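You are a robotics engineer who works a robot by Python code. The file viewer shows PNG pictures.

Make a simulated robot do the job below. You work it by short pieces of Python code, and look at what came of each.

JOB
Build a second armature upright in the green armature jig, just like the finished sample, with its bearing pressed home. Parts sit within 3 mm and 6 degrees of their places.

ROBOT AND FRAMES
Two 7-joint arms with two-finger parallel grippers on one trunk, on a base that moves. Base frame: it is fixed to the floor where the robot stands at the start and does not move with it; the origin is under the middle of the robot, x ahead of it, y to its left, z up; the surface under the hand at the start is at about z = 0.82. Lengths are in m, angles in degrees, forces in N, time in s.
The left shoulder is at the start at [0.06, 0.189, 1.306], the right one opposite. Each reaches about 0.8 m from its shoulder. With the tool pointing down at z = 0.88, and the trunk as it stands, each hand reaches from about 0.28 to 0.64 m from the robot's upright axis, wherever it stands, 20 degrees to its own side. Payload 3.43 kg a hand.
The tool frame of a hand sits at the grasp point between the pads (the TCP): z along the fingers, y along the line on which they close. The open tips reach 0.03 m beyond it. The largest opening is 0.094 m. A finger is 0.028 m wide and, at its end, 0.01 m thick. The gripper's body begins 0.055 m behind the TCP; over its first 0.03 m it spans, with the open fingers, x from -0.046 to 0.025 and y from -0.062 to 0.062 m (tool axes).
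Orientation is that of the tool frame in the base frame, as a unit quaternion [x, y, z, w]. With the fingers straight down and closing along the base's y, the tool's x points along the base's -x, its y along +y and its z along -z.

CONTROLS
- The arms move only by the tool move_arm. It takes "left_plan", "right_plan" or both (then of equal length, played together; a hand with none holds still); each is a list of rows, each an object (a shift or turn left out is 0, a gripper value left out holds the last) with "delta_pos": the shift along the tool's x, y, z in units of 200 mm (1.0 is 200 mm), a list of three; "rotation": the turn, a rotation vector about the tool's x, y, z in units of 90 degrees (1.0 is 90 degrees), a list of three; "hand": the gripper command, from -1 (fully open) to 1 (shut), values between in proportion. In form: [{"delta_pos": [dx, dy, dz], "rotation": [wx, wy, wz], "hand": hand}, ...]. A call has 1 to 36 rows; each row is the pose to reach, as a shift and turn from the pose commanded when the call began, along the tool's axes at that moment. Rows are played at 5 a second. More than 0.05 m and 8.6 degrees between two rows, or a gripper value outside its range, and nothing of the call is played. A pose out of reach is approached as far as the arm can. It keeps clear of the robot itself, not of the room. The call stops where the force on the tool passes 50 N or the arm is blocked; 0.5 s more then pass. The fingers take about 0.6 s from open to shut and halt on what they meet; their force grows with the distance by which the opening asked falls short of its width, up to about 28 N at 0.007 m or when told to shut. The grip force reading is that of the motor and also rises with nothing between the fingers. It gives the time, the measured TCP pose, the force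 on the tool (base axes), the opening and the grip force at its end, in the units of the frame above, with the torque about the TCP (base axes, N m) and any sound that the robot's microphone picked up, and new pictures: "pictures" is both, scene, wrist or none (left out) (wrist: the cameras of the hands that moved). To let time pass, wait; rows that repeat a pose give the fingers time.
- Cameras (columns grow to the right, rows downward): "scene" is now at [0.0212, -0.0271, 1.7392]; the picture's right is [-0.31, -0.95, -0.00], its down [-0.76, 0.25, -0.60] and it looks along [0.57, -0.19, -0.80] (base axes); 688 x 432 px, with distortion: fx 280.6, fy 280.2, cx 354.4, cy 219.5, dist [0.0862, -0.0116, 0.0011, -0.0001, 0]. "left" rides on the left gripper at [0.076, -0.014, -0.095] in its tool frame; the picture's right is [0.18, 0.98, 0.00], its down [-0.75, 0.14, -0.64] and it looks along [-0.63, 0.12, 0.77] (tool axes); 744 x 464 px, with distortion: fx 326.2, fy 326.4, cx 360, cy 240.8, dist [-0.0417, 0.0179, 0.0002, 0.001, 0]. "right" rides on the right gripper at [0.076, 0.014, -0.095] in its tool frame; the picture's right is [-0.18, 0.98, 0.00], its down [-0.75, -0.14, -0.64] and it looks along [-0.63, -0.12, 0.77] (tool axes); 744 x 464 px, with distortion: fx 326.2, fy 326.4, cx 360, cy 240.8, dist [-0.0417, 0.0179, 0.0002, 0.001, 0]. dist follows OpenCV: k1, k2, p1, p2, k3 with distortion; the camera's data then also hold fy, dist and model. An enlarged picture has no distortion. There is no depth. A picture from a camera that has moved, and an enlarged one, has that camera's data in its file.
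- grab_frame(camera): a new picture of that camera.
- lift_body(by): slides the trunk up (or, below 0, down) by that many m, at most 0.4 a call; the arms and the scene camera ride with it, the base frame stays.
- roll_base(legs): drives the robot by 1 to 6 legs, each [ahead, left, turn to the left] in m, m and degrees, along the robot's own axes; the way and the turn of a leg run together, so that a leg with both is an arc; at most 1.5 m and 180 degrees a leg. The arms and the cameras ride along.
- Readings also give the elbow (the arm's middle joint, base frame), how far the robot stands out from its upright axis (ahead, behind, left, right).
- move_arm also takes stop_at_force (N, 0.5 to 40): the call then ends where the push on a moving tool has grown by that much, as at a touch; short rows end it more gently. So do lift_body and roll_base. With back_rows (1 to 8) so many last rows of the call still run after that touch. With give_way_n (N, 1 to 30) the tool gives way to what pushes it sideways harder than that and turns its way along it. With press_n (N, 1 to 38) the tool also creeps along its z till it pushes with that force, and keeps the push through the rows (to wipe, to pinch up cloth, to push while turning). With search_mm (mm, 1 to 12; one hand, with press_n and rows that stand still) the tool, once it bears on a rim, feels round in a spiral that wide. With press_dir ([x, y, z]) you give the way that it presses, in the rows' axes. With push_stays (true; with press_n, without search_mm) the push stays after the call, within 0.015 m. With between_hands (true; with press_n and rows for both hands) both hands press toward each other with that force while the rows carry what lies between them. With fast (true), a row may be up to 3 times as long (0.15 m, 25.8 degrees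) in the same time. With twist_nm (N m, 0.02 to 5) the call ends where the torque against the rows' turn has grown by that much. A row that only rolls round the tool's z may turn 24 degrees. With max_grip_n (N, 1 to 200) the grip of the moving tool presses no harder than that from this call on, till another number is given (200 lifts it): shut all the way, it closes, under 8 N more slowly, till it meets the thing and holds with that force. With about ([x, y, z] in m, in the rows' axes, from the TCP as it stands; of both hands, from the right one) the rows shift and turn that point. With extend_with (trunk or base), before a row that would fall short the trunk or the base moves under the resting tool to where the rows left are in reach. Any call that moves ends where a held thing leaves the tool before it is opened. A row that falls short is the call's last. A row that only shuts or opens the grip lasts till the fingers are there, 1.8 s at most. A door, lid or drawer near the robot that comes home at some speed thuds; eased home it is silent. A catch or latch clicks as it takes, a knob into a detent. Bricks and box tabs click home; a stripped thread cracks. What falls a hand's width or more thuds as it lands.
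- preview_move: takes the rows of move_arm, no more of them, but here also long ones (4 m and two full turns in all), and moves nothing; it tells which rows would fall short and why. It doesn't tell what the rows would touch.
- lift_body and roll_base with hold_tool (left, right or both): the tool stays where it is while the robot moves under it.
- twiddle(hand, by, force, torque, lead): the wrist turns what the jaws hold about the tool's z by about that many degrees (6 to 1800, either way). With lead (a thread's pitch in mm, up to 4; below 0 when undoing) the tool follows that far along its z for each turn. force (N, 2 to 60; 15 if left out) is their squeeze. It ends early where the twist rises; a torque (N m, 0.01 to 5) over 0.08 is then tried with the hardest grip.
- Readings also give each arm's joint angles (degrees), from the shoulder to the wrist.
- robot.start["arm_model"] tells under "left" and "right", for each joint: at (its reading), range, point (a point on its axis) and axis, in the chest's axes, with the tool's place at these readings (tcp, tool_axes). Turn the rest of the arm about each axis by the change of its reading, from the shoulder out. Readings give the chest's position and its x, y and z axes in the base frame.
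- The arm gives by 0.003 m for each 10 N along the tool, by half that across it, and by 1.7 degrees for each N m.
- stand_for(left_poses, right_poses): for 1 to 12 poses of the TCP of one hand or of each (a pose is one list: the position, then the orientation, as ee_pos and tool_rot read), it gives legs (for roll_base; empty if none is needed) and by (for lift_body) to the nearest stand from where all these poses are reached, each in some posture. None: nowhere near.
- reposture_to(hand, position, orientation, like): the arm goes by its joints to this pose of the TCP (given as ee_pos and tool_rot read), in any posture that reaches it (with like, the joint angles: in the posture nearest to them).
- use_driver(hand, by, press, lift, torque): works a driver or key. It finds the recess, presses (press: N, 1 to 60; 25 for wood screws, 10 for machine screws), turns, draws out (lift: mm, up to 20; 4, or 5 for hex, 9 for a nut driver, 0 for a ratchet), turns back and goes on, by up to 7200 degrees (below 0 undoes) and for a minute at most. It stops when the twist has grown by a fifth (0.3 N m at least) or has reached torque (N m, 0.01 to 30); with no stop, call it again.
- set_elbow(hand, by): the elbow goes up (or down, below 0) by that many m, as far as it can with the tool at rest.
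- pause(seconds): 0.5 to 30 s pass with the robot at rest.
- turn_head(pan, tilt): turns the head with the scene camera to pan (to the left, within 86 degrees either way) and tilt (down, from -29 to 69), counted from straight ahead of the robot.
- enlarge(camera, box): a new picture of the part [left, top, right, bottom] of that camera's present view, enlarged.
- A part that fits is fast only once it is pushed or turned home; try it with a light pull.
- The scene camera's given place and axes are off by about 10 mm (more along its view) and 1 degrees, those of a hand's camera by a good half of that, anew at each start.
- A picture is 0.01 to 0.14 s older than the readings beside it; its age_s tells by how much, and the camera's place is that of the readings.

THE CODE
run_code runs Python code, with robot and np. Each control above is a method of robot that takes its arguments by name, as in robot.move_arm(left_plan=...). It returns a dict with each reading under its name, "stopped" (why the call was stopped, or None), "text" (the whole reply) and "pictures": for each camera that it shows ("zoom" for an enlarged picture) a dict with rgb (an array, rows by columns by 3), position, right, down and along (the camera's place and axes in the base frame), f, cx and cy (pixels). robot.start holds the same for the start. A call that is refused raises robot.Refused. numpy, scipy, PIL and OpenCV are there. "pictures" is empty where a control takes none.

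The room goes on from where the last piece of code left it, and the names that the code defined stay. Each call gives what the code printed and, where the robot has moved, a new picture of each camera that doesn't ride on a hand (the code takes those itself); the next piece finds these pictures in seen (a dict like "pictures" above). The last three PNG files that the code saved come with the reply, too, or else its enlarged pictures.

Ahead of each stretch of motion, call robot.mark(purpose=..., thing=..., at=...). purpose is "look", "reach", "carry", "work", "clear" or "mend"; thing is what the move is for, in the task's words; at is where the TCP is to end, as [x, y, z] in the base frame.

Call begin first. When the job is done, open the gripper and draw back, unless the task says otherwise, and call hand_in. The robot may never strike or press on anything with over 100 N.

Request:
begin()

```text
The code runs in /workdir/runs/start0.
time: 0.0
left_ee_pos: [0.3507, -0.02, 1.1516]
left_tool_rot: [0.0, 1.0, -0.001, -0.001]
left_wrist_force: [1.3, 1.0, -0.2]
left_torque: [0.02, -0.03, -0.01]
left_gripper_width: 0.094
left_grasp_force: 0.1
left_joint angles: [-35.6, 18.7, 18.3, 108.7, 0.1, 34.2, 35.6]
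left_elbow: [0.1993, 0.0853, 1.5648]
right_ee_pos: [0.308, -0.2751, 1.146]
right_tool_rot: [0.0, 1.0, 0.0, -0.001]
right_wrist_force: [-0.5, -0.1, -0.8]
right_torque: [0.04, -0.03, 0.02]
right_gripper_width: 0.094
right_grasp_force: 0.1
right_joint angles: [19.1, 8.7, 18.3, 130.6, 0.0, 22.4, -19.1]
right_elbow: [0.1783, -0.2314, 1.59]
trunk travel left (down, up): [-0.878, 0.112]
robot x, y, heading: [0.0019, 0.0017, 0.1]
stands out: [0.405, 0.23, 0.279, 0.338]
chest position: [0.0022, -0.001, 1.3064]
chest axes: [[1.0, 0.0, -0.001], [0.0, 1.0, 0.0008], [0.001, -0.0008, 1.0]]
head pan, tilt: [-17.9, 52.8]
at 0 s; pictures: scene
```

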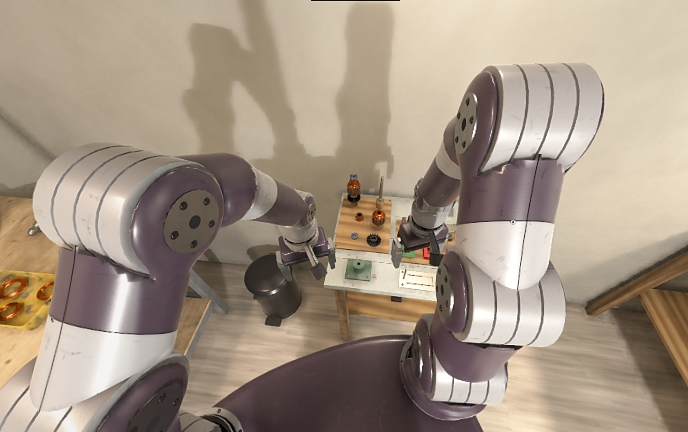

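```python
from PIL import Image
def save(p,name):
    Image.fromarray(p['rgb']).save(name)
r=robot.enlarge(camera='scene',box=[320,165,470,305])
z=r['pictures']['zoom']; save(z,'z0.png'); print({k:v for k,v in z.items() if k!='rgb'}, z['rgb'].shape)
L=robot.grab_frame(camera='left')['pictures']['left']; save(L,'L0.png')
R=robot.grab_frame(camera='right')['pictures']['right']; save(R,'R0.png')
print({k:v for k,v in L.items() if k!='rgb'})
print({k:v for k,v in R.items() if k!='rgb'})
print(robot.start.keys())
print(robot.start['arm_model'])
```

```text
{'position': array([ 0.0212, -0.0271,  1.7392]), 'right': array([-3.080e-01, -9.514e-01, -5.000e-04]), 'down': array([-0.7583,  0.2458, -0.6038]), 'along': array([ 0.5746, -0.1856, -0.7971]), 'f': 873.9, 'cx': 219.8, 'cy': 169.1, 'age_s': 0.093} (433, 688, 3)
{'position': array([ 0.2746, -0.0335,  1.2473]), 'right': array([-1.828e-01,  9.832e-01, -5.000e-04]), 'down': array([0.7535, 0.1404, 0.6423]), 'along': array([ 0.6315,  0.117 , -0.7664]), 'f': 326.2, 'cx': 360.0, 'cy': 240.8, 'fy': 326.4, 'dist': array([-0.0417,  0.0179,  0.0002,  0.001 ,  0.    ]), 'model': 'radial', 'age_s': 0.112}
{'position': array([ 0.2342, -0.2616,  1.2404]), 'right': array([ 1.827e-01,  9.831e-01, -2.000e-04]), 'down': array([ 0.7553, -0.1403,  0.6402]), 'along': array([ 0.6294, -0.1171, -0.7682]), 'f': 326.2, 'cx': 360.0, 'cy': 240.8, 'fy': 326.4, 'dist': array([-0.0417,  0.0179,  0.0002,  0.001 ,  0.    ]), 'model': 'radial', 'age_s': 0.09}
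dict_keys(['stopped', 'text', 'time', 'left_ee_pos', 'left_tool_rot', 'left_wrist_force', 'left_torque', 'left_gripper_width', 'left_grasp_force', 'left_joint angles', 'left_elbow', 'right_ee_pos', 'right_tool_rot', 'right_wrist_force', 'right_torque', 'right_gripper_width', 'right_grasp_force', 'right_joint angles', 'right_elbow', 'trunk travel left (down, up)', 'robot x, y, heading', 'stands out', 'chest position', 'chest axes', 'head pan, tilt', 'pictures', 'arm_model'])
{'left': {'at': [-35.62, 18.68, 18.31, 108.68, 0.06, 34.2, 35.55], 'range': [[-129.0, 129.0], [-18.0, 155.0], [-26.0, 95.0], [2.0, 147.0], [-164.0, 164.0], [-115.0, 55.0], [-172.0, 172.0]], 'point': [[0.0587, 0.1898, -0.0997], [0.0586, 0.1899, 0.0003], [0.0998, 0.1604, 0.1508], [0.1999, 0.0888, 0.2569], [0.2629, 0.0436, 0.2051], [0.3473, -0.0169, 0.0533], [0.3475, -0.0171, -0.0167]], 'axis': [[-0.001, 0.0008, 1.0], [0.5824, 0.8129, -0.0001], [0.5824, 0.8129, -0.0001], [0.5824, 0.8129, -0.0001], [-0.4593, 0.3291, 0.8251], [0.5817, 0.8134, -0.0006], [-0.0025, 0.0026, 1.0]], 'slides': [False, False, False, False, False, False, False], 'tcp': [0.3479, -0.0174, -0.1517], 'tool_axes': [[-1.0, 0.0003, -0.0025], [0.0003, 1.0, -0.0026], [0.0025, -0.0026, -1.0]]}, 'right': {'at': [19.1, 8.74, 18.27, 130.57, 0.0, 22.43, -19.11], 'range': [[-129.0, 129.0], [-18.0, 155.0], [-26.0, 95.0], [2.0, 147.0], [-164.0, 164.0], [-115.0, 55.0], [-172.0, 172.0]], 'point': [[0.0587, -0.1878, -0.0994], [0.0586, -0.1877, 0.0006], [0.0812, -0.1955, 0.1576], [0.1784, -0.2291, 0.2834], [0.24, -0.2504, 0.2167], [0.3065, -0.2735, 0.0468], [0.3066, -0.2736, -0.0232]], 'axis': [[0.001, -0.0008, -1.0], [0.3272, 0.945, -0.0005], [0.3272, 0.945, -0.0005], [0.3272, 0.945, -0.0005], [0.3615, -0.1256, -0.9239], [0.3272, 0.945, -0.0005], [0.001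, -0.0008, -1.0]], 'slides': [False, False, False, False, False, False, False], 'tcp': [0.3067, -0.2737, -0.1582], 'tool_axes': [[-1.0, -0.0001, -0.001], [-0.0001, 1.0, -0.0008], [0.001, -0.0008, -1.0]]}}
at 0 s; pictures: z0.png, L0.png, R0.png
```

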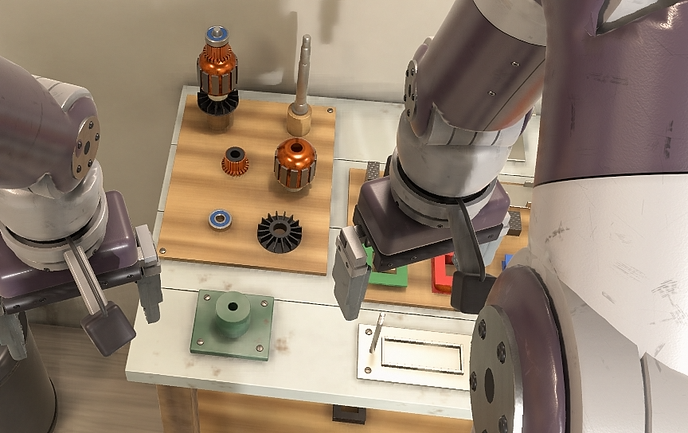

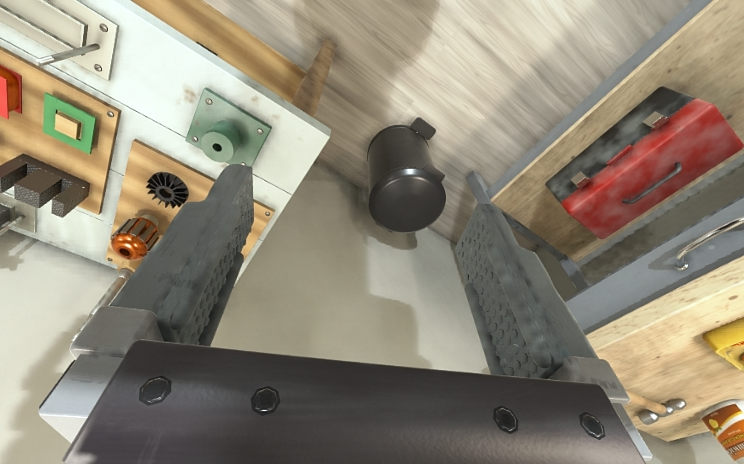

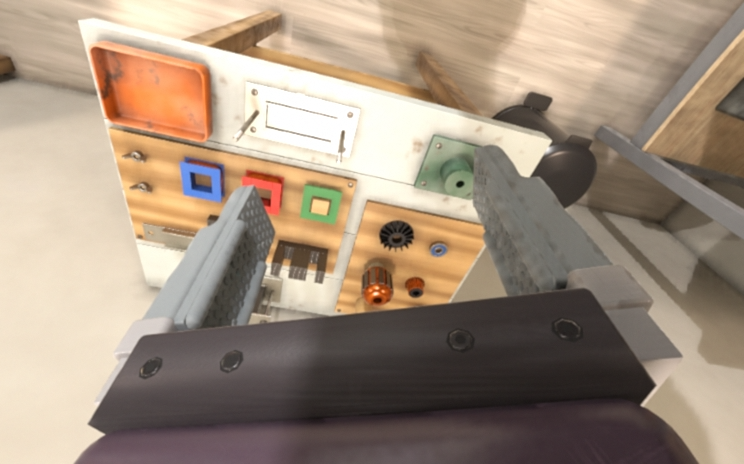

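```python
def zoom(cam,box,name):
    z=robot.enlarge(camera=cam,box=box)['pictures']['zoom']; save(z,name); 
    print(name,{k:v for k,v in z.items() if k!='rgb'}, z['rgb'].shape)
    return z
z1=zoom('scene',[335,168,400,215],'z1.png')
z2=zoom('scene',[335,205,400,252],'z2.png')
z3=zoom('scene',[325,245,390,292],'z3.png')
```

```text
z1.png {'position': array([ 0.0212, -0.0271,  1.7392]), 'right': array([-3.080e-01, -9.514e-01, -5.000e-04]), 'down': array([-0.7583,  0.2458, -0.6038]), 'along': array([ 0.5746, -0.1856, -0.7971]), 'f': 2587.2, 'cx': 223.7, 'cy': 474.5, 'age_s': 0.093} (433, 688, 3)
z2.png {'position': array([ 0.0212, -0.0271,  1.7392]), 'right': array([-3.080e-01, -9.514e-01, -5.000e-04]), 'down': array([-0.7583,  0.2458, -0.6038]), 'along': array([ 0.5746, -0.1856, -0.7971]), 'f': 2582.9, 'cx': 223.5, 'cy': 133.8, 'age_s': 0.093} (433, 688, 3)
z3.png {'position': array([ 0.0212, -0.0271,  1.7392]), 'right': array([-3.080e-01, -9.514e-01, -5.000e-04]), 'down': array([-0.7583,  0.2458, -0.6038]), 'along': array([ 0.5746, -0.1856, -0.7971]), 'f': 2604.3, 'cx': 315.2, 'cy': -236.4, 'age_s': 0.093} (433, 688, 3)
at 0 s; pictures: z1.png, z2.png, z3.png
```

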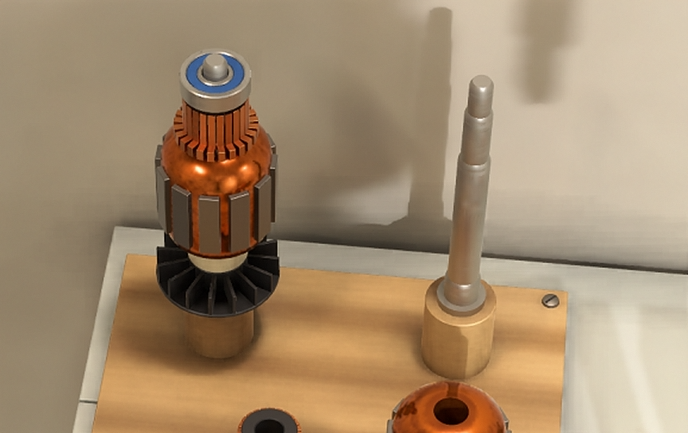

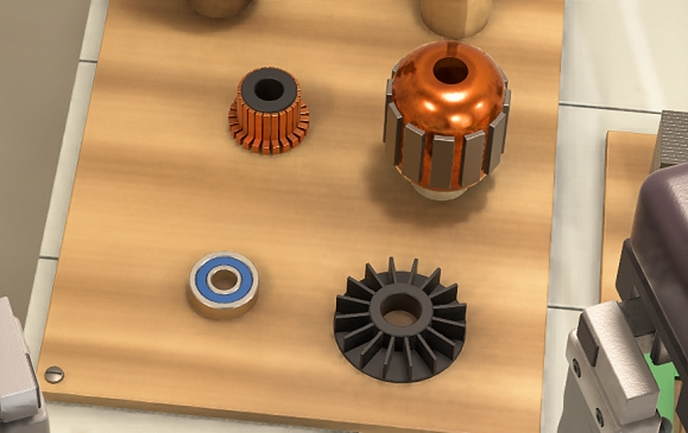

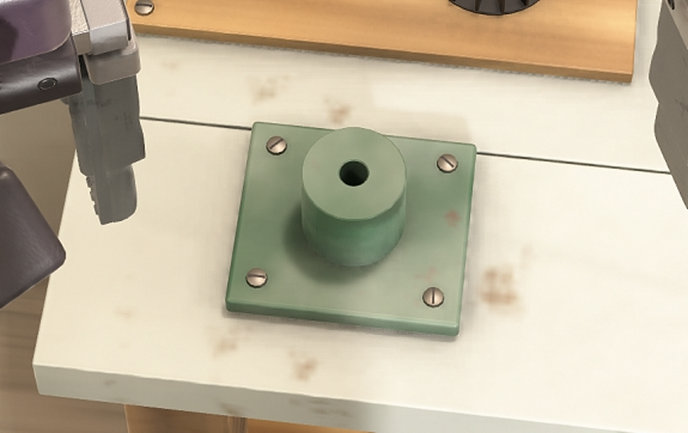

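```python
zl1=zoom('left',[90,75,290,275],'zl1.png')
zr1=zoom('right',[345,205,470,315],'zr1.png')
zr2=zoom('right',[400,125,500,205],'zr2.png')
```

```text
zl1.png {'position': array([ 0.2746, -0.0335,  1.2473]), 'right': array([-1.828e-01,  9.832e-01, -5.000e-04]), 'down': array([0.7535, 0.1404, 0.6423]), 'along': array([ 0.6315,  0.117 , -0.7664]), 'f': 734.6, 'cx': 763.4, 'cy': 383.0, 'age_s': 0.112} (462, 744, 3)
zr1.png {'position': array([ 0.2342, -0.2616,  1.2404]), 'right': array([ 1.827e-01,  9.831e-01, -2.000e-04]), 'down': array([ 0.7553, -0.1403,  0.6402]), 'along': array([ 0.6294, -0.1171, -0.7682]), 'f': 1362.8, 'cx': 172.5, 'cy': 150.2, 'age_s': 0.09} (462, 744, 3)
zr2.png {'position': array([ 0.2342, -0.2616,  1.2404]), 'right': array([ 1.827e-01,  9.831e-01, -2.000e-04]), 'down': array([ 0.7553, -0.1403,  0.6402]), 'along': array([ 0.6294, -0.1171, -0.7682]), 'f': 1855.5, 'cx': -144.2, 'cy': 665.4, 'age_s': 0.09} (462, 744, 3)
at 0 s; pictures: zl1.png, zr1.png, zr2.png
```

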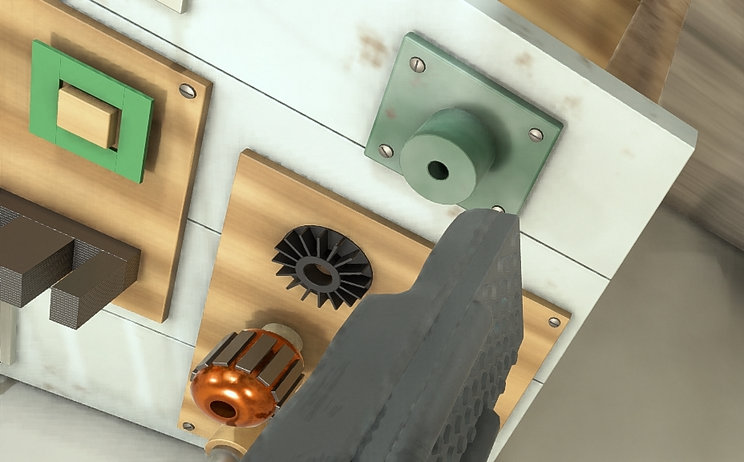

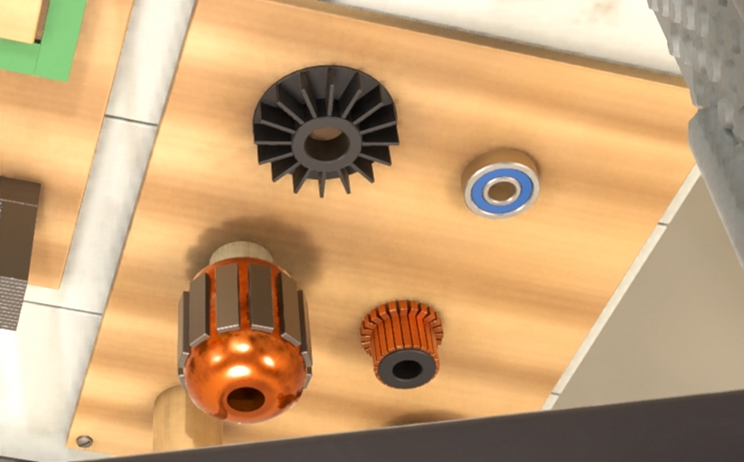

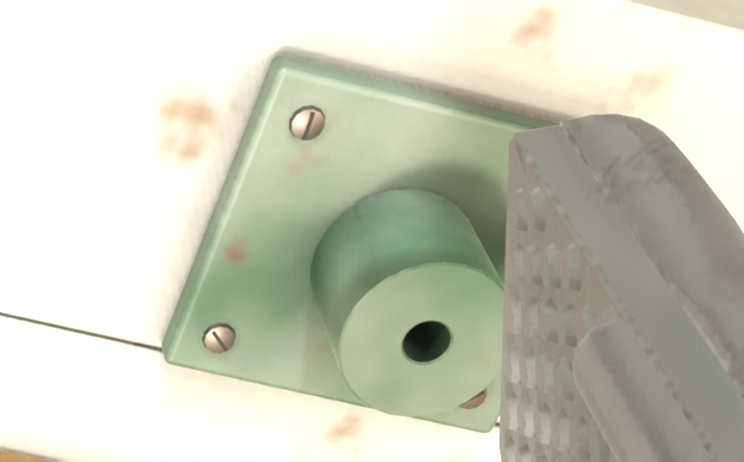

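```python
import cv2
from scipy.spatial.transform import Rotation as Rot
def ray(p,u,v):
    if 'dist' in p:
        K=np.array([[p['f'],0,p['cx']],[0,p['fy'],p['cy']],[0,0,1]])
        x,y=cv2.undistortPoints(np.array([[[u,v]]],float),K,np.array(p['dist']))[0,0]
    else:
        x=(u-p['cx'])/p['f']; y=(v-p['cy'])/p['f']
    d=p['along']+x*p['right']+y*p['down']
    return np.array(p['position']), d/np.linalg.norm(d)
def tri(*rs):
    A=np.zeros((3,3)); b=np.zeros(3)
    for o,d in rs:
        M=np.eye(3)-np.outer(d,d); A+=M; b+=M@o
    X=np.linalg.solve(A,b)
    return X.round(4),[round(float(np.linalg.norm(np.cross(X-o,d)))*1000,1) for o,d in rs]
def onz(r,z):
    o,d=r; return (o+d*(z-o[2])/d[2]).round(4)
print('jig hole',tri(ray(z3,353,173),ray(zl1,437.5,170),ray(zr2,427,342)))
print('jig hole LR',tri(ray(zl1,437.5,170),ray(zr2,427,342)))
print('screw nr',tri(ray(z3,433,297),ray(zl1,417,65),ray(zr2,307,123)))
print('screw fr',tri(ray(z3,447,163),ray(zl1,386,151),ray(zr2,219,338)))
print('fan top',tri(ray(z2,401,309),ray(zl1,318,274),ray(zr1,327,144)))
print('core top',tri(ray(z2,450,70),ray(zl1,223,409),ray(zr1,245,399)))
print('comm top',tri(ray(z2,268,89),ray(zr1,406,369)))
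print('bearing top',tri(ray(z2,223,279),ray(zr1,501,189)))
print('board screw',tri(ray(z1,550,301),ray(zl1,188,427),ray(zr1,84,442)))
```

```text
jig hole (array([ 0.4618, -0.1769,  0.8779]), [7.4, 5.8, 1.8])
jig hole LR (array([ 0.4668, -0.1741,  0.8738]), [1.5, 1.5])
screw nr (array([ 0.4231, -0.1958,  0.8394]), [7.9, 5.5, 2.8])
screw fr (array([ 0.4742, -0.2188,  0.8409]), [8.6, 6.2, 2.7])
fan top (array([ 0.5577, -0.267 ,  0.8535]), [9.7, 7.1, 3.0])
core top (array([ 0.627 , -0.3103,  0.911 ]), [10.1, 7.6, 2.9])
comm top (array([ 0.6477, -0.2479,  0.8905]), [2.1, 2.1])
bearing top (array([ 0.5744, -0.2053,  0.8741]), [0.7, 0.7])
board screw (array([ 0.725 , -0.3989,  0.8416]), [12.9, 8.9, 4.3])
at 0 s; pictures: none, as the robot has not moved
```

```python
zl2=zoom('left',[0,0,130,100],'zl2.png')
zr3=zoom('right',[225,70,375,200],'zr3.png')
z4=zoom('scene',[385,245,450,300],'z4.png')
```

```text
zl2.png {'position': array([ 0.2746, -0.0335,  1.2473]), 'right': array([-1.828e-01,  9.832e-01, -5.000e-04]), 'down': array([0.7535, 0.1404, 0.6423]), 'along': array([ 0.6315,  0.117 , -0.7664]), 'f': 1459.4, 'cx': 1725.5, 'cy': 1105.6, 'age_s': 0.112} (462, 744, 3)
zr3.png {'position': array([ 0.2342, -0.2616,  1.2404]), 'right': array([ 1.827e-01,  9.831e-01, -2.000e-04]), 'down': array([ 0.7553, -0.1403,  0.6402]), 'along': array([ 0.6294, -0.1171, -0.7682]), 'f': 1134.8, 'cx': 584.7, 'cy': 603.7, 'age_s': 0.09} (462, 744, 3)
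z4.png {'position': array([ 0.0212, -0.0271,  1.7392]), 'right': array([-3.080e-01, -9.514e-01, -5.000e-04]), 'down': array([-0.7583,  0.2458, -0.6038]), 'along': array([ 0.5746, -0.1856, -0.7971]), 'f': 2224.4, 'cx': -151.2, 'cy': -200.1, 'age_s': 0.093} (433, 688, 3)
at 0 s; pictures: zl2.png, zr3.png, z4.png
```

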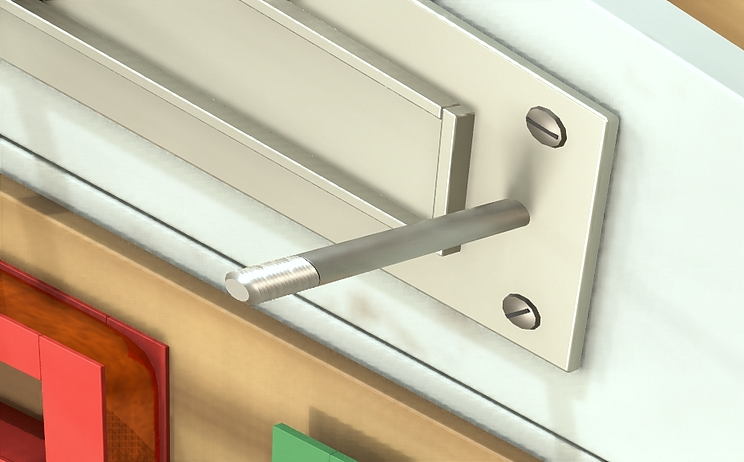

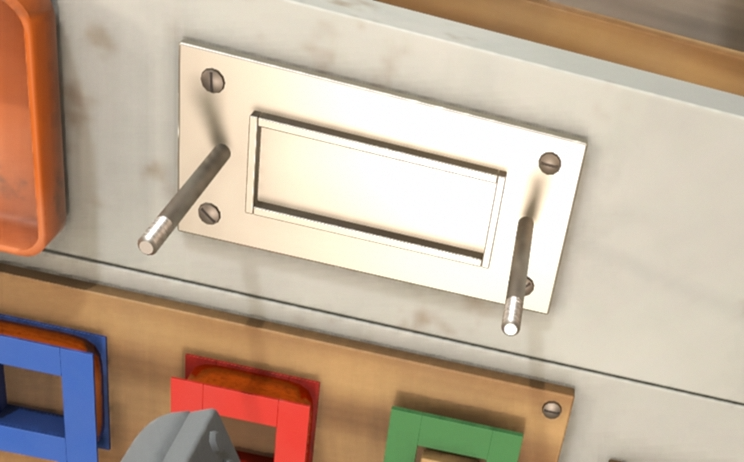

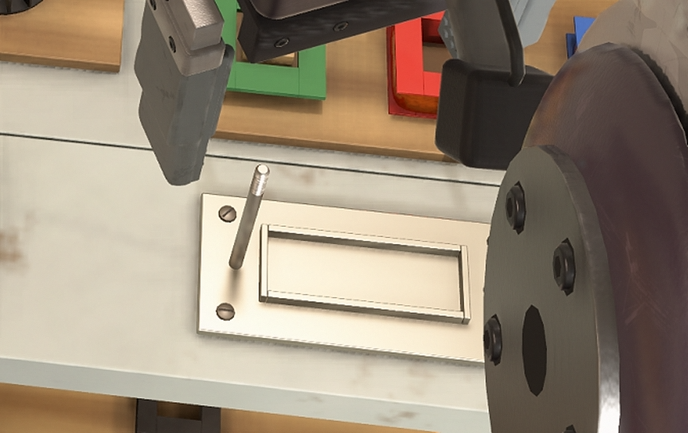

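```python
z5=zoom('scene',[340,170,368,210],'z5.png')
z6=zoom('scene',[368,172,394,212],'z6.png')
z7=zoom('scene',[230,230,530,432],'z7.png')
```

```text
z5.png {'position': array([ 0.0212, -0.0271,  1.7392]), 'right': array([-3.080e-01, -9.514e-01, -5.000e-04]), 'down': array([-0.7583,  0.2458, -0.6038]), 'along': array([ 0.5746, -0.1856, -0.7971]), 'f': 3043.4, 'cx': 348.1, 'cy': 536.4, 'age_s': 0.093} (433, 688, 3)
z6.png {'position': array([ 0.0212, -0.0271,  1.7392]), 'right': array([-3.080e-01, -9.514e-01, -5.000e-04]), 'down': array([-0.7583,  0.2458, -0.6038]), 'along': array([ 0.5746, -0.1856, -0.7971]), 'f': 3043.4, 'cx': 56.0, 'cy': 514.5, 'age_s': 0.093} (433, 688, 3)
z7.png {'position': array([ 0.0212, -0.0271,  1.7392]), 'right': array([-3.080e-01, -9.514e-01, -5.000e-04]), 'down': array([-0.7583,  0.2458, -0.6038]), 'along': array([ 0.5746, -0.1856, -0.7971]), 'f': 628.2, 'cx': 290.1, 'cy': -22.6, 'age_s': 0.093} (433, 688, 3)
at 0 s; pictures: z5.png, z6.png, z7.png
```

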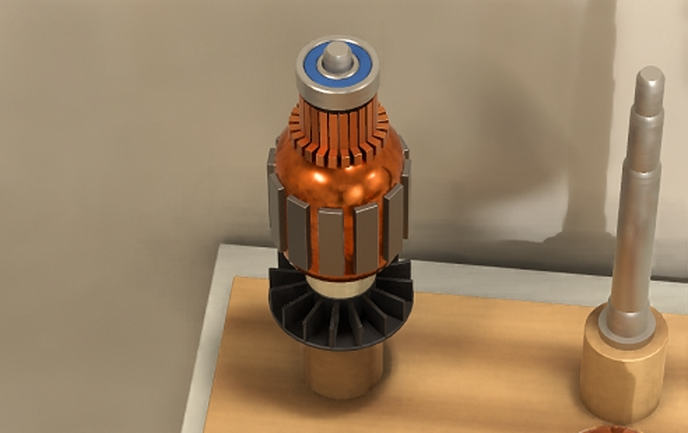

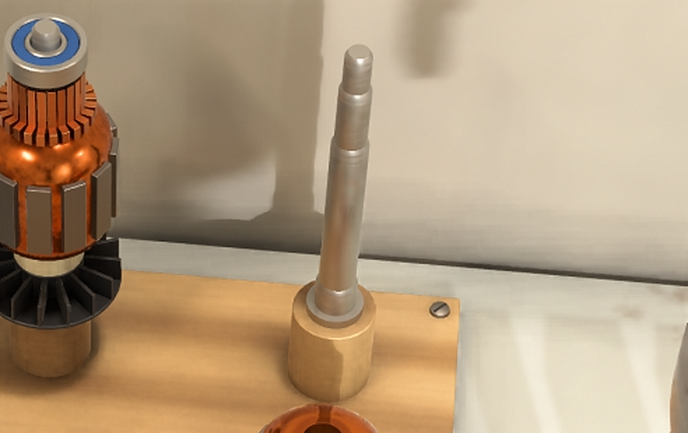

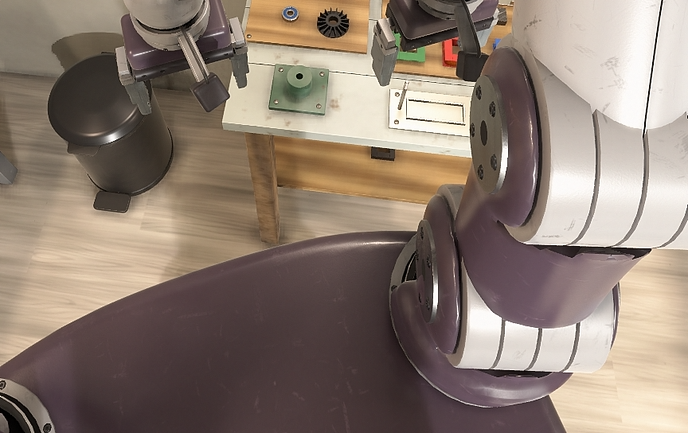

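```python
from scipy.optimize import least_squares
OBS=[]
def ob(cam,p,name,u,v,s=1.0): OBS.append((cam,p,name,u,v,s))
for n,a,b,c in [('jig',(z3,353,173),(zl1,437.5,170),(zr2,427,342)),
 ('js_nr',(z3,433,297),(zl1,417,65),(zr2,307,123)),
 ('js_fr',(z3,447,163),(zl1,386,151),(zr2,219,338)),
 ('js_nl',(z3,256,277),(zl1,536,135),None),
 ('js_fl',(z3,276,145),None,None),
 ('fan',(z2,401,309),(zl1,318,274),(zr1,327,144)),
 ('core',(z2,450,70),(zl1,223,409),(zr1,245,399)),
 ('comm',(z2,268,89),None,(zr1,406,369)),
 ('brg',(z2,223,279),None,(zr1,501,189)),
 ('bs_fr',(z1,550,301),(zl1,188,427),(zr1,84,442)),
 ('bs_nl',(z2,54,375),(zl1,554,322),None),
 ('ws_nl',(z4,225,311),(zl2,546,128),(zr3,549,163)),
 ('ws_fl',(z4,227,213),(zl2,520,312),None),
 ('stud',(z4,262.5,170),(zl2,237,290),(zr3,510.5,329)),
 ('b2s',None,(zl1,187.5,91),(zr3,551,410)),
 ('tc_nl',(z3,34,364),(zl1,695,149),None),
 ('bc_nr',(z3,632,73),(zl1,241,154),None),
 ]:
    for cam,o in zip(['scene','left','right'],[a,b,c]):
        if o is not None: ob(cam,o[0],n,o[1],o[2])
COR={'scene':np.zeros(6),'left':np.zeros(6),'right':np.zeros(6)}
def campose(cam,p,cor=None):
    c=(cor or COR)[cam]
    Rm=np.array([p['right'],p['down'],p['along']]).T
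    U,_,Vt=np.linalg.svd(Rm); Rm=U@Vt
    return np.array(p['position'])+Rm@c[:3], Rm@Rot.from_rotvec(c[3:]).as_matrix()
def norm_xy(p,u,v):
    if 'dist' in p:
        K=np.array([[p['f'],0,p['cx']],[0,p['fy'],p['cy']],[0,0,1]])
        return cv2.undistortPoints(np.array([[[u,v]]],float),K,np.array(p['dist']))[0,0]
    return np.array([(u-p['cx'])/p['f'],(v-p['cy'])/p['f']])
def cray(cam,p,u,v):
    o,Rm=campose(cam,p); x,y=norm_xy(p,u,v); d=Rm@np.array([x,y,1]); return o,d/np.linalg.norm(d)
def proj(cam,p,X,cor=None):
    o,Rm=campose(cam,p,cor); q=(np.atleast_2d(X)-o)@Rm
    if 'dist' in p:
        K=np.array([[p['f'],0,p['cx']],[0,p['fy'],p['cy']],[0,0,1]])
        return cv2.projectPoints(q,np.zeros(3),np.zeros(3),K,np.array(p['dist']))[0][:,0]
    return np.c_[q[:,0]/q[:,2]*p['f']+p['cx'],q[:,1]/q[:,2]*p['f']+p['cy']]
SAMEZ=[['js_nr','js_fr','js_nl','js_fl'],['bs_fr','bs_nl','b2s'],['ws_nl','ws_fl']]
def bundle():
    names=sorted({o[2] for o in OBS}); cams=['scene','left','right']
    X0=[]
    for n in names:
        o=[o for o in OBS if o[2]==n][-1]; X0.append(onz(ray(o[1],o[3],o[4]),0.84))
    xy=[norm_xy(o[1],o[3],o[4]) for o in OBS]
    def f(x):
        cor={c:x[6*i:6*i+6] for i,c in enumerate(cams)}; P=dict(zip(names,x[18:].reshape(-1,3)))
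        r=[]
        for o,m in zip(OBS,xy):
            c,Rm=campose(o[0],o[1],cor); q=(P[o[2]]-c)@Rm
            r+=list((q[:2]/q[2]-m)/np.hypot(o[5]/o[1]['f'],0.0004/q[2]))
        for c in cams:
            k=1 if c=='scene' else 0.55
            r+=list(cor[c][:3]/(0.007*k))+list(cor[c][3:]/np.radians(0.7*k))
        for g in SAMEZ:
            for a in g[1:]: r.append((P[a][2]-P[g[0]][2])/0.0003)
        return np.array(r)
    s=least_squares(f,np.r_[np.zeros(18),np.ravel(X0)],x_scale=0.001)
    cov=np.linalg.inv(s.jac.T@s.jac); sd=np.sqrt(np.diag(cov))
    for i,c in enumerate(cams):
        COR[c]=s.x[6*i:6*i+6]; print(c,(COR[c][:3]*1000).round(1),np.degrees(COR[c][3:]).round(2),'sd',(sd[6*i:6*i+3]*1000).round(1),np.degrees(sd[6*i+3:6*i+6]).round(2))
    P=dict(zip(names,s.x[18:].reshape(-1,3)))
    for i,n in enumerate(names): print(n,P[n].round(4),(sd[18+3*i:21+3*i]*1000).round(1))
    print('rms',np.sqrt(np.mean(s.fun[:2*len(OBS)]**2)))
    return P
P=bundle()
zb=P['bc_nr'][2]; zt=P['tc_nl'][2]
for n,(p,u,v,zz) in {'shaft holder base near':(z6,329,401,zb),'sample holder base near':(z5,343,400,zb),'table bl':(z5,219,244,zt),'table back':(z6,660,283,zt),'table front':(z4,480,406,zt),'leg foot':(z7,271,242,0)}.items():
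    print(n,onz(cray('scene',p,u,v),zz))
```

```text
scene [ 4.  -0.5 -0.5] [ 0.15 -0.95 -0.42] sd [4.5 4.4 6.3] [0.29 0.29 0.28]
left [ 0.7 -2.5  1. ] [-0.02 -0.19  0.22] sd [3.  2.8 2.9] [0.27 0.27 0.26]
right [ 1.   2.6 -0.7] [ 0.28 -0.19 -0.03] sd [3.1 2.9 2.9] [0.26 0.3  0.27]
b2s [ 0.4625 -0.3185  0.8359] [4.6 4.2 7. ]
bc_nr [ 0.4961 -0.3008  0.8332] [5.1 4.2 7.2]
brg [ 0.6036 -0.2007  0.8417] [6.2 3.7 7. ]
bs_fr [ 0.7325 -0.3979  0.8359] [7.9 5.3 7. ]
bs_nl [ 0.5828 -0.1218  0.8359] [5.9 3.5 7. ]
comm [ 0.6826 -0.2457  0.8582] [7.2 4.  6.9]
core [ 0.6331 -0.3087  0.9063] [6.3 4.2 6. ]
fan [ 0.5629 -0.2649  0.8484] [5.6 3.9 6.7]
jig [ 0.4656 -0.1742  0.8735] [4.4 3.3 6.1]
js_fl [ 0.5051 -0.1547  0.8369] [4.9 3.5 6.6]
js_fr [ 0.4778 -0.2162  0.8369] [4.6 3.6 6.6]
js_nl [ 0.4531 -0.1314  0.8369] [4.4 3.3 6.6]
js_nr [ 0.4256 -0.193   0.8369] [4.1 3.4 6.6]
stud [ 0.3869 -0.3135  0.9182] [3.7 3.8 5.7]
tc_nl [ 0.4578 -0.043   0.8068] [11.5  3.6 25.1]
ws_fl [ 0.4099 -0.3191  0.8325] [4.1 4.1 6.8]
ws_nl [ 0.3667 -0.2997  0.8325] [3.8 3.9 6.8]
rms 0.2498404761803545
shaft holder base near [ 0.7041 -0.3417  0.8332]
sample holder base near [ 0.7472 -0.2429  0.8332]
table bl [ 0.8647 -0.2245  0.8068]
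table back [ 0.7421 -0.5009  0.8068]
table front [ 0.3027 -0.396   0.8068]
leg foot [ 0.4687 -0.099   0.    ]
at 0 s; pictures: none, as the robot has not moved
```

```python
def onvert(r,xy):
    o,d=r; t=((np.array(xy)-o[:2])@d[:2])/(d[:2]@d[:2]); X=o+t*d; return X.round(4)
def width(cam,p,a,b,X):
    o,Rm=campose(cam,p); dep=((X-o)@Rm)[2]
    return np.linalg.norm(norm_xy(p,*a)-norm_xy(p,*b))*dep
sb=onz(cray('scene',z6,329,369),zb); print('shaft base',sb, width('scene',z6,(288,365),(370,373),sb))
for n,(u,v,w) in {'holder top':(334,313,85),'collar top':(335,300,56),'step1':(350,148,41),'step2':(355,91,35),'top':(359,53,29)}.items():
    X=onvert(cray('scene',z6,u,v),sb[:2]); print(n,X,width('scene',z6,(u-w/2,v),(u+w/2,v),X))
sm=onz(cray('scene',z5,343,370),zb); print('sample base',sm)
for n,(u,v,w) in {'fan disc':(341,293,145),'core mid':(339,175,144),'brg top':(338,63,85),'top':(337,49,29)}.items():
    X=onvert(cray('scene',z5,u,v),sm[:2]); print(n,X,width('scene',z5,(u-w/2,v),(u+w/2,v),X))
print('fan d',width('scene',z2,(334,325),(467,330),P['fan']),'hole',width('scene',z2,(381,308),(421,310),P['fan']))
print('core d',width('scene',z2,(386,95),(511,99),P['core']),'hole',width('scene',z2,(433,69),(468,71),P['core']))
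print('comm d',width('scene',z2,(237,89),(300,90),P['comm']),'hole',width('scene',z2,(253,89),(284,89),P['comm']))
print('brg d',width('scene',z2,(188,279),(259,279),P['brg']),'hole',width('scene',z2,(210,279),(237,279),P['brg']))
print('jig d',width('scene',z3,(302,172),(406,175),P['jig']),'hole',width('scene',z3,(339,173),(368,173),P['jig']))
print(robot.stand_for(right_poses=[[0.716,-0.347,0.97,0,1,0,0],[0.716,-0.347,1.05,0,1,0,0],[0.466,-0.174,0.9,0,1,0,0],[0.683,-0.246,0.86,0,1,0,0]]))
```

```text
shaft base [ 0.7192 -0.3472  0.8332] 0.03199109595768229
holder top [ 0.7193 -0.3471  0.8662] 0.032272835437046364
collar top [ 0.7193 -0.347   0.8737] 0.02115201848246209
step1 [ 0.7192 -0.3471  0.9555] 0.014609196846914113
step2 [ 0.7193 -0.3469  0.9838] 0.01221266534866391
top [ 0.7193 -0.347   1.0021] 0.00998052438035669
sample base [ 0.7618 -0.2473  0.8332]
fan disc [ 0.7619 -0.247   0.8782] 0.05496612504926627
core mid [ 0.7619 -0.247   0.942 ] 0.052185883260947384
brg top [ 0.7618 -0.2473  0.9977] 0.029566563378216656
top [ 0.7619 -0.247   1.0043] 0.01003745823412606
fan d 0.054864427812365474 hole 0.016509530238982047
core d 0.05165978764779631 hole 0.014480924860974029
comm d 0.027401958478059457 hole 0.013481805096912372
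brg d 0.02976306250727146 hole 0.01131834771403281
jig d 0.03885986438557241 hole 0.010831418245192301
{'stopped': None, 'text': 'legs: [[0.15, -0.075, 0.0], [0.0, 0.0, 15.0]]\nby: -0.1', 'legs': [[0.15, -0.075, 0.0], [0.0, 0.0, 15.0]], 'by': -0.1, 'pictures': {}}
at 0 s; pictures: scene
```

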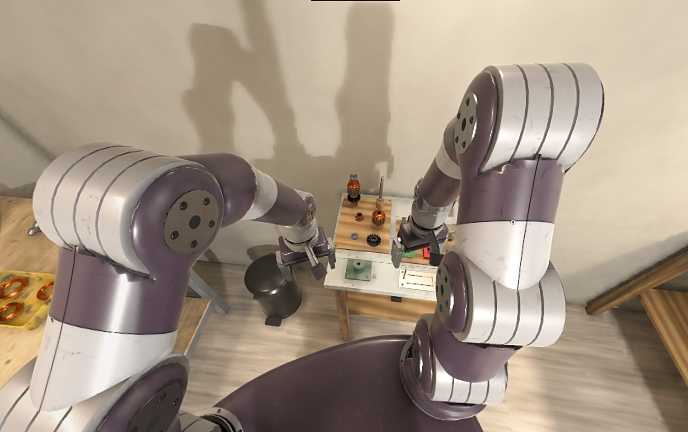

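```python
def plane(cam,p,a,b):
    o,d1=cray(cam,p,*a); _,d2=cray(cam,p,*b); n=np.cross(d1,d2); return o,n/np.linalg.norm(n)
def hit(r,pl):
    o,d=r; q,n=pl; return (o+d*((q-o)@n)/(d@n)).round(3)
pl=plane('scene',z7,(280,186),(436,203))
print('shelf front',hit(cray('left',L,300,67),pl),hit(cray('left',L,205,2),pl),hit(cray('right',R,428,89),pl),hit(cray('right',R,262,47),pl))
AM=robot.start['arm_model']['right']
def fk(q,AM=AM,full=False):
    Rm=np.eye(3); t=np.zeros(3); pts=[]
    for i in range(7):
        a=np.array(AM['axis'][i]); p=np.array(AM['point'][i]); Ri=Rot.from_rotvec(a/np.linalg.norm(a)*np.radians(q[i]-AM['at'][i])).as_matrix()
        pts.append(Rm@p+t)
        t=Rm@(p-Ri@p)+t; Rm=Rm@Ri
    out=Rm@np.array(AM['tcp'])+t, Rm@np.array(AM['tool_axes']).T
    return out+(np.array(pts),) if full else out
def ik(pos,Rt,chest,q0):
    lo,hi=np.array(AM['range']).T
    def f(q):
        p,Rm=fk(q); return np.r_[(p+chest-pos)*1000,np.degrees(Rot.from_matrix(Rm.T@Rt).as_rotvec())*5,(q-q0)*0.01]
    s=least_squares(f,np.clip(q0,lo+3.1,hi-3.1),bounds=(lo+3,hi-3)); return s.x.round(0),np.linalg.norm(s.fun[:6]).round(1)
R0=Rot.from_quat([0,1,0,0])
def ori(yaw,tilt=0):
    # tilt>0: fingers point ahead (camera side low); tilt<0: camera side high
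    return Rot.from_euler('z',yaw,degrees=True)*Rot.from_euler('y',-tilt,degrees=True)*R0
q0=np.array(AM['at'])
for dx in [0.10,0.13,0.16]:
  for dz in [0,-0.06]:
    ch=np.array([dx,0,1.306+dz]); print('dx',dx,dz)
    for n,p,o in [('shaft',[0.719,-0.347,0.97],ori(-15,0)),('shaft15',[0.719,-0.347,0.97],ori(-15,15)),('shaft15up',[0.719,-0.347,1.05],ori(-15,15)),('comm',[0.683,-0.246,0.87],ori(0,0)),('jig',[0.466,-0.174,1.07],ori(0,0)),('jig15',[0.466,-0.174,1.0],ori(-15,15)),('fanB',[0.563,-0.265,0.865],ori(90,-27)),('fanB-',[0.563,-0.265,0.865],ori(-90,-27))]:
        print('  ',n,*ik(np.array(p),o.as_matrix(),ch,q0))
```

```text
shelf front [ 0.482 -0.149  0.347] [ 0.381 -0.36   0.373] [ 0.502 -0.129  0.318] [ 0.323 -0.523  0.34 ]
dx 0.1 0
   shaft [ 16.  91. -12.  47.   0.  52.  -1.] 17.3
   shaft15 [16. 77.  1. 58.  1. 29. -1.] 0.0
   shaft15up [16. 66.  2. 65.  0. 33. -1.] 0.0
   comm [ 6. 97. -4. 43.  0. 44. -6.] 0.0
   jig [ -3.  26.  22. 118.   0.  14.   2.] 0.0
   jig15 [ -6.  31.  37. 116.  17. -19.   5.] 0.0
   fanB [ -2.  74.  20.  72. -64.  30. -27.] 0.0
   fanB- [23. 83.  8. 70. 42. 39. 29.] 0.0
dx 0.1 -0.06
   shaft [ 16.  81. -12.  56.   0.  52.  -1.] 20.2
   shaft15 [16. 68.  2. 63.  1. 32. -1.] 0.0
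   shaft15up [16. 59.  1. 67.  0. 39. -1.] 0.0
   comm [ 6. 83. -0. 55.  0. 42. -6.] 0.0
   jig [ -3.  17.  17. 121.   0.  24.   2.] 0.0
   jig15 [ -6.  24.  27. 126.  26. -12.  -5.] 0.0
   fanB [ -2.  63.  21.  81. -62.  31. -29.] 0.0
   fanB- [23. 71. 10. 79. 41. 39. 30.] 0.0
dx 0.13 0
   shaft [17. 84. -3. 48.  0. 52. -2.] 0.0
   shaft15 [17. 71.  5. 68.  1. 21. -3.] 0.0
   shaft15up [17. 59.  5. 74.  1. 27. -3.] 0.0
   comm [ 7. 88.  2. 56.  0. 34. -7.] 0.0
   jig [ -3.  22.  25. 124.   0.   9.   3.] 0.0
   jig15 [ -7.  28.  42. 119.  14. -23.   8.] 0.0
   fanB [ -2.  68.  29.  74. -72.  29. -18.] 0.0
   fanB- [24. 78. 12. 76. 47. 35. 22.] 0.0
dx 0.13 -0.06
   shaft [ 17.  78. -12.  62.   0.  52.  -2.] 3.0
   shaft15 [17. 62.  5. 73.  1. 25. -3.] 0.0
   shaft15up [17. 52.  4. 76.  1. 33. -3.] 0.0
   comm [ 7. 76.  5. 65.  0. 34. -7.] 0.0
   jig [ -3.  13.  19. 127.   0.  20.   3.] 0.0
   jig15 [ -7.  18.  34. 129.  21. -15.   1.] 0.0
   fanB [ -2.  57.  30.  83. -69.  29. -21.] 0.0
   fanB- [24. 67. 14. 84. 45. 36. 24.] 0.0
dx 0.16 0
   shaft [18. 75.  1. 61.  0. 43. -3.] 0.0
   shaft15 [18. 65.  9. 76.  3. 15. -6.] 0.0
   shaft15up [18. 53.  9. 82.  2. 21. -5.] 0.0
   comm [ 7. 81.  7. 66.  0. 26. -7.] 0.0
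   jig [ -3.  19.  28. 129.   1.   5.   3.] 0.0
   jig15 [ -8.  24.  47. 122.  12. -28.  11.] 0.0
   fanB [ -3.  62.  40.  73. -78.  28. -10.] 0.0
   fanB- [26. 75. 17. 80. 51. 31. 14.] 0.0
dx 0.16 -0.06
   shaft [18. 67.  2. 66.  0. 46. -3.] 0.0
   shaft15 [18. 56.  9. 81.  2. 20. -5.] 0.0
   shaft15up [18. 47.  7. 84.  2. 28. -4.] 0.0
   comm [ 7. 70.  9. 74.  0. 28. -7.] 0.0
   jig [ -3.   9.  21. 133.   0.  17.   3.] 0.0
   jig15 [ -8.  13.  40. 131.  18. -19.   5.] 0.0
   fanB [ -3.  50.  41.  83. -75.  28. -14.] 0.0
   fanB- [26. 63. 18. 89. 49. 32. 17.] 0.0
at 0 s; pictures: none, as the robot has not moved
```

```python
z8=zoom('scene',[270,215,345,285],'z8.png')
z9=zoom('scene',[385,205,455,272],'z9.png')
zr4=zoom('right',[430,120,690,340],'zr4.png')
```

```text
z8.png {'position': array([ 0.0212, -0.0271,  1.7392]), 'right': array([-3.080e-01, -9.514e-01, -5.000e-04]), 'down': array([-0.7583,  0.2458, -0.6038]), 'along': array([ 0.5746, -0.1856, -0.7971]), 'f': 1742.9, 'cx': 633.1, 'cy': 27.8, 'age_s': 0.093} (433, 688, 3)
z9.png {'position': array([ 0.0212, -0.0271,  1.7392]), 'right': array([-3.080e-01, -9.514e-01, -5.000e-04]), 'down': array([-0.7583,  0.2458, -0.6038]), 'along': array([ 0.5746, -0.1856, -0.7971]), 'f': 1819.7, 'cx': -77.7, 'cy': 93.8, 'age_s': 0.093} (433, 688, 3)
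zr4.png {'position': array([ 0.2342, -0.2616,  1.2404]), 'right': array([ 1.827e-01,  9.831e-01, -2.000e-04]), 'down': array([ 0.7553, -0.1403,  0.6402]), 'along': array([ 0.6294, -0.1171, -0.7682]), 'f': 669.9, 'cx': -46.2, 'cy': 253.6, 'age_s': 0.09} (462, 744, 3)
at 0 s; pictures: z8.png, z9.png, zr4.png
```

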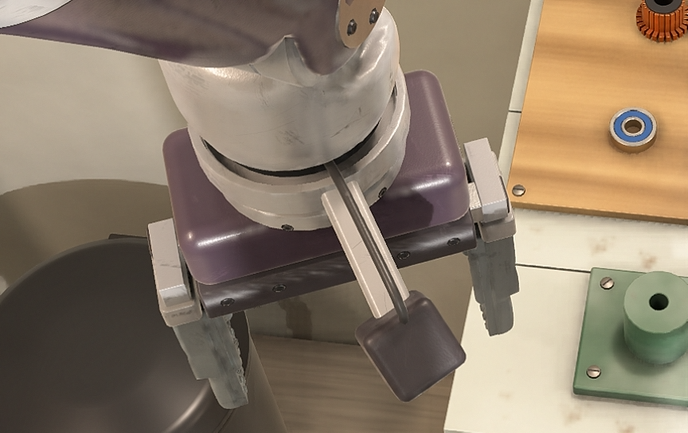

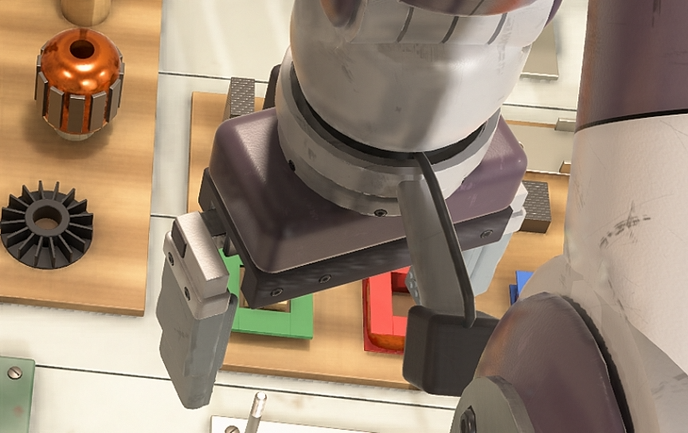

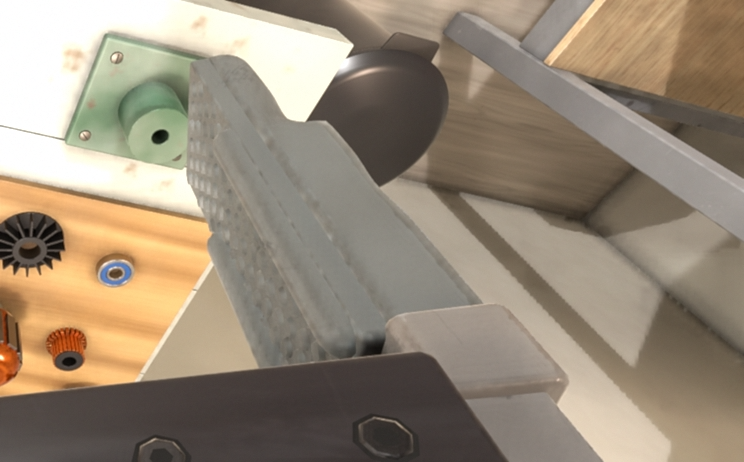

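```python
S=robot.start
def toolpose(r,h='right'): return np.array(r[h+'_ee_pos']),Rot.from_quat(r[h+'_tool_rot'])
zl5=zoom('left',[420,180,620,400],'zl5.png')
def rectify(cam,p,origin,ex,ey,xr,yr,ppm=8000):
    xs=np.arange(xr[0],xr[1],1/ppm); ys=np.arange(yr[0],yr[1],1/ppm)
    X,Y=np.meshgrid(xs,ys); W=origin+X.reshape(-1,1)*ex+Y.reshape(-1,1)*ey
    uv=proj(cam,p,W).astype(np.float32).reshape(len(ys),len(xs),2)
    im=cv2.remap(p['rgb'],uv[...,0],uv[...,1],cv2.INTER_CUBIC)
    return im
def grid(im,xr,yr,ppm,step=0.01):
    im=im.copy()
    for x in np.arange(np.ceil(xr[0]/step)*step,xr[1],step):
        c=int(round((x-xr[0])*ppm)); im[::3,min(c,im.shape[1]-1)]=(255,0,0); cv2.putText(im,'%d'%round(x*1000),(c+2,12),0,0.4,(255,0,0))
    for y in np.arange(np.ceil(yr[0]/step)*step,yr[1],step):
        c=int(round((y-yr[0])*ppm)); im[min(c,im.shape[0]-1),::3]=(255,0,0); cv2.putText(im,'%d'%round(y*1000),(2,c+12),0,0.4,(255,0,0))
    return im
p,Rt=toolpose(S,'left'); M=Rt.as_matrix()
print('left cam in tool',M.T@(L['position']-p))
a=grid(rectify('left',zl5,p+M[:,1]*0.047,M[:,0],M[:,2],(-.03,.03),(-.05,.045),6000),(-.03,.03),(-.05,.045),6000)
p,Rt=toolpose(S,'right'); M=Rt.as_matrix()
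print('right cam in tool',M.T@(R['position']-p), M.T@R['right'],M.T@R['down'],M.T@R['along'])
zr5=zoom('right',[150,170,310,340],'zr5.png')
b=grid(rectify('right',zr5,p-M[:,1]*0.047,M[:,0],M[:,2],(-.03,.03),(-.05,.045),6000),(-.03,.03),(-.05,.045),6000)
c=grid(rectify('right',zr4,p+M[:,1]*0.047,M[:,0],M[:,2],(-.03,.03),(-.05,.045),6000),(-.03,.03),(-.05,.045),6000)
Image.fromarray(np.hstack([a,b,c])).save('f.png')
```

```text
zl5.png {'position': array([ 0.2746, -0.0335,  1.2473]), 'right': array([-1.828e-01,  9.832e-01, -5.000e-04]), 'down': array([0.7535, 0.1404, 0.6423]), 'along': array([ 0.6315,  0.117 , -0.7664]), 'f': 671.0, 'cx': 37.3, 'cy': 127.4, 'age_s': 0.112} (462, 744, 3)
left cam in tool [ 0.07629122 -0.01369122 -0.09552042]
right cam in tool [ 0.07398865  0.0135     -0.09425221] [-1.82700035e-01  9.83100000e-01 -1.65400035e-04] [-0.75401809 -0.1403     -0.64170932] [-0.63093514 -0.1171      0.76693966]
zr5.png {'position': array([ 0.2342, -0.2616,  1.2404]), 'right': array([ 1.827e-01,  9.831e-01, -2.000e-04]), 'down': array([ 0.7553, -0.1403,  0.6402]), 'along': array([ 0.6294, -0.1171, -0.7682]), 'f': 871.0, 'cx': 724.5, 'cy': 192.3, 'age_s': 0.09} (462, 744, 3)
at 0 s; pictures: zl5.png, zr5.png, f.png
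```

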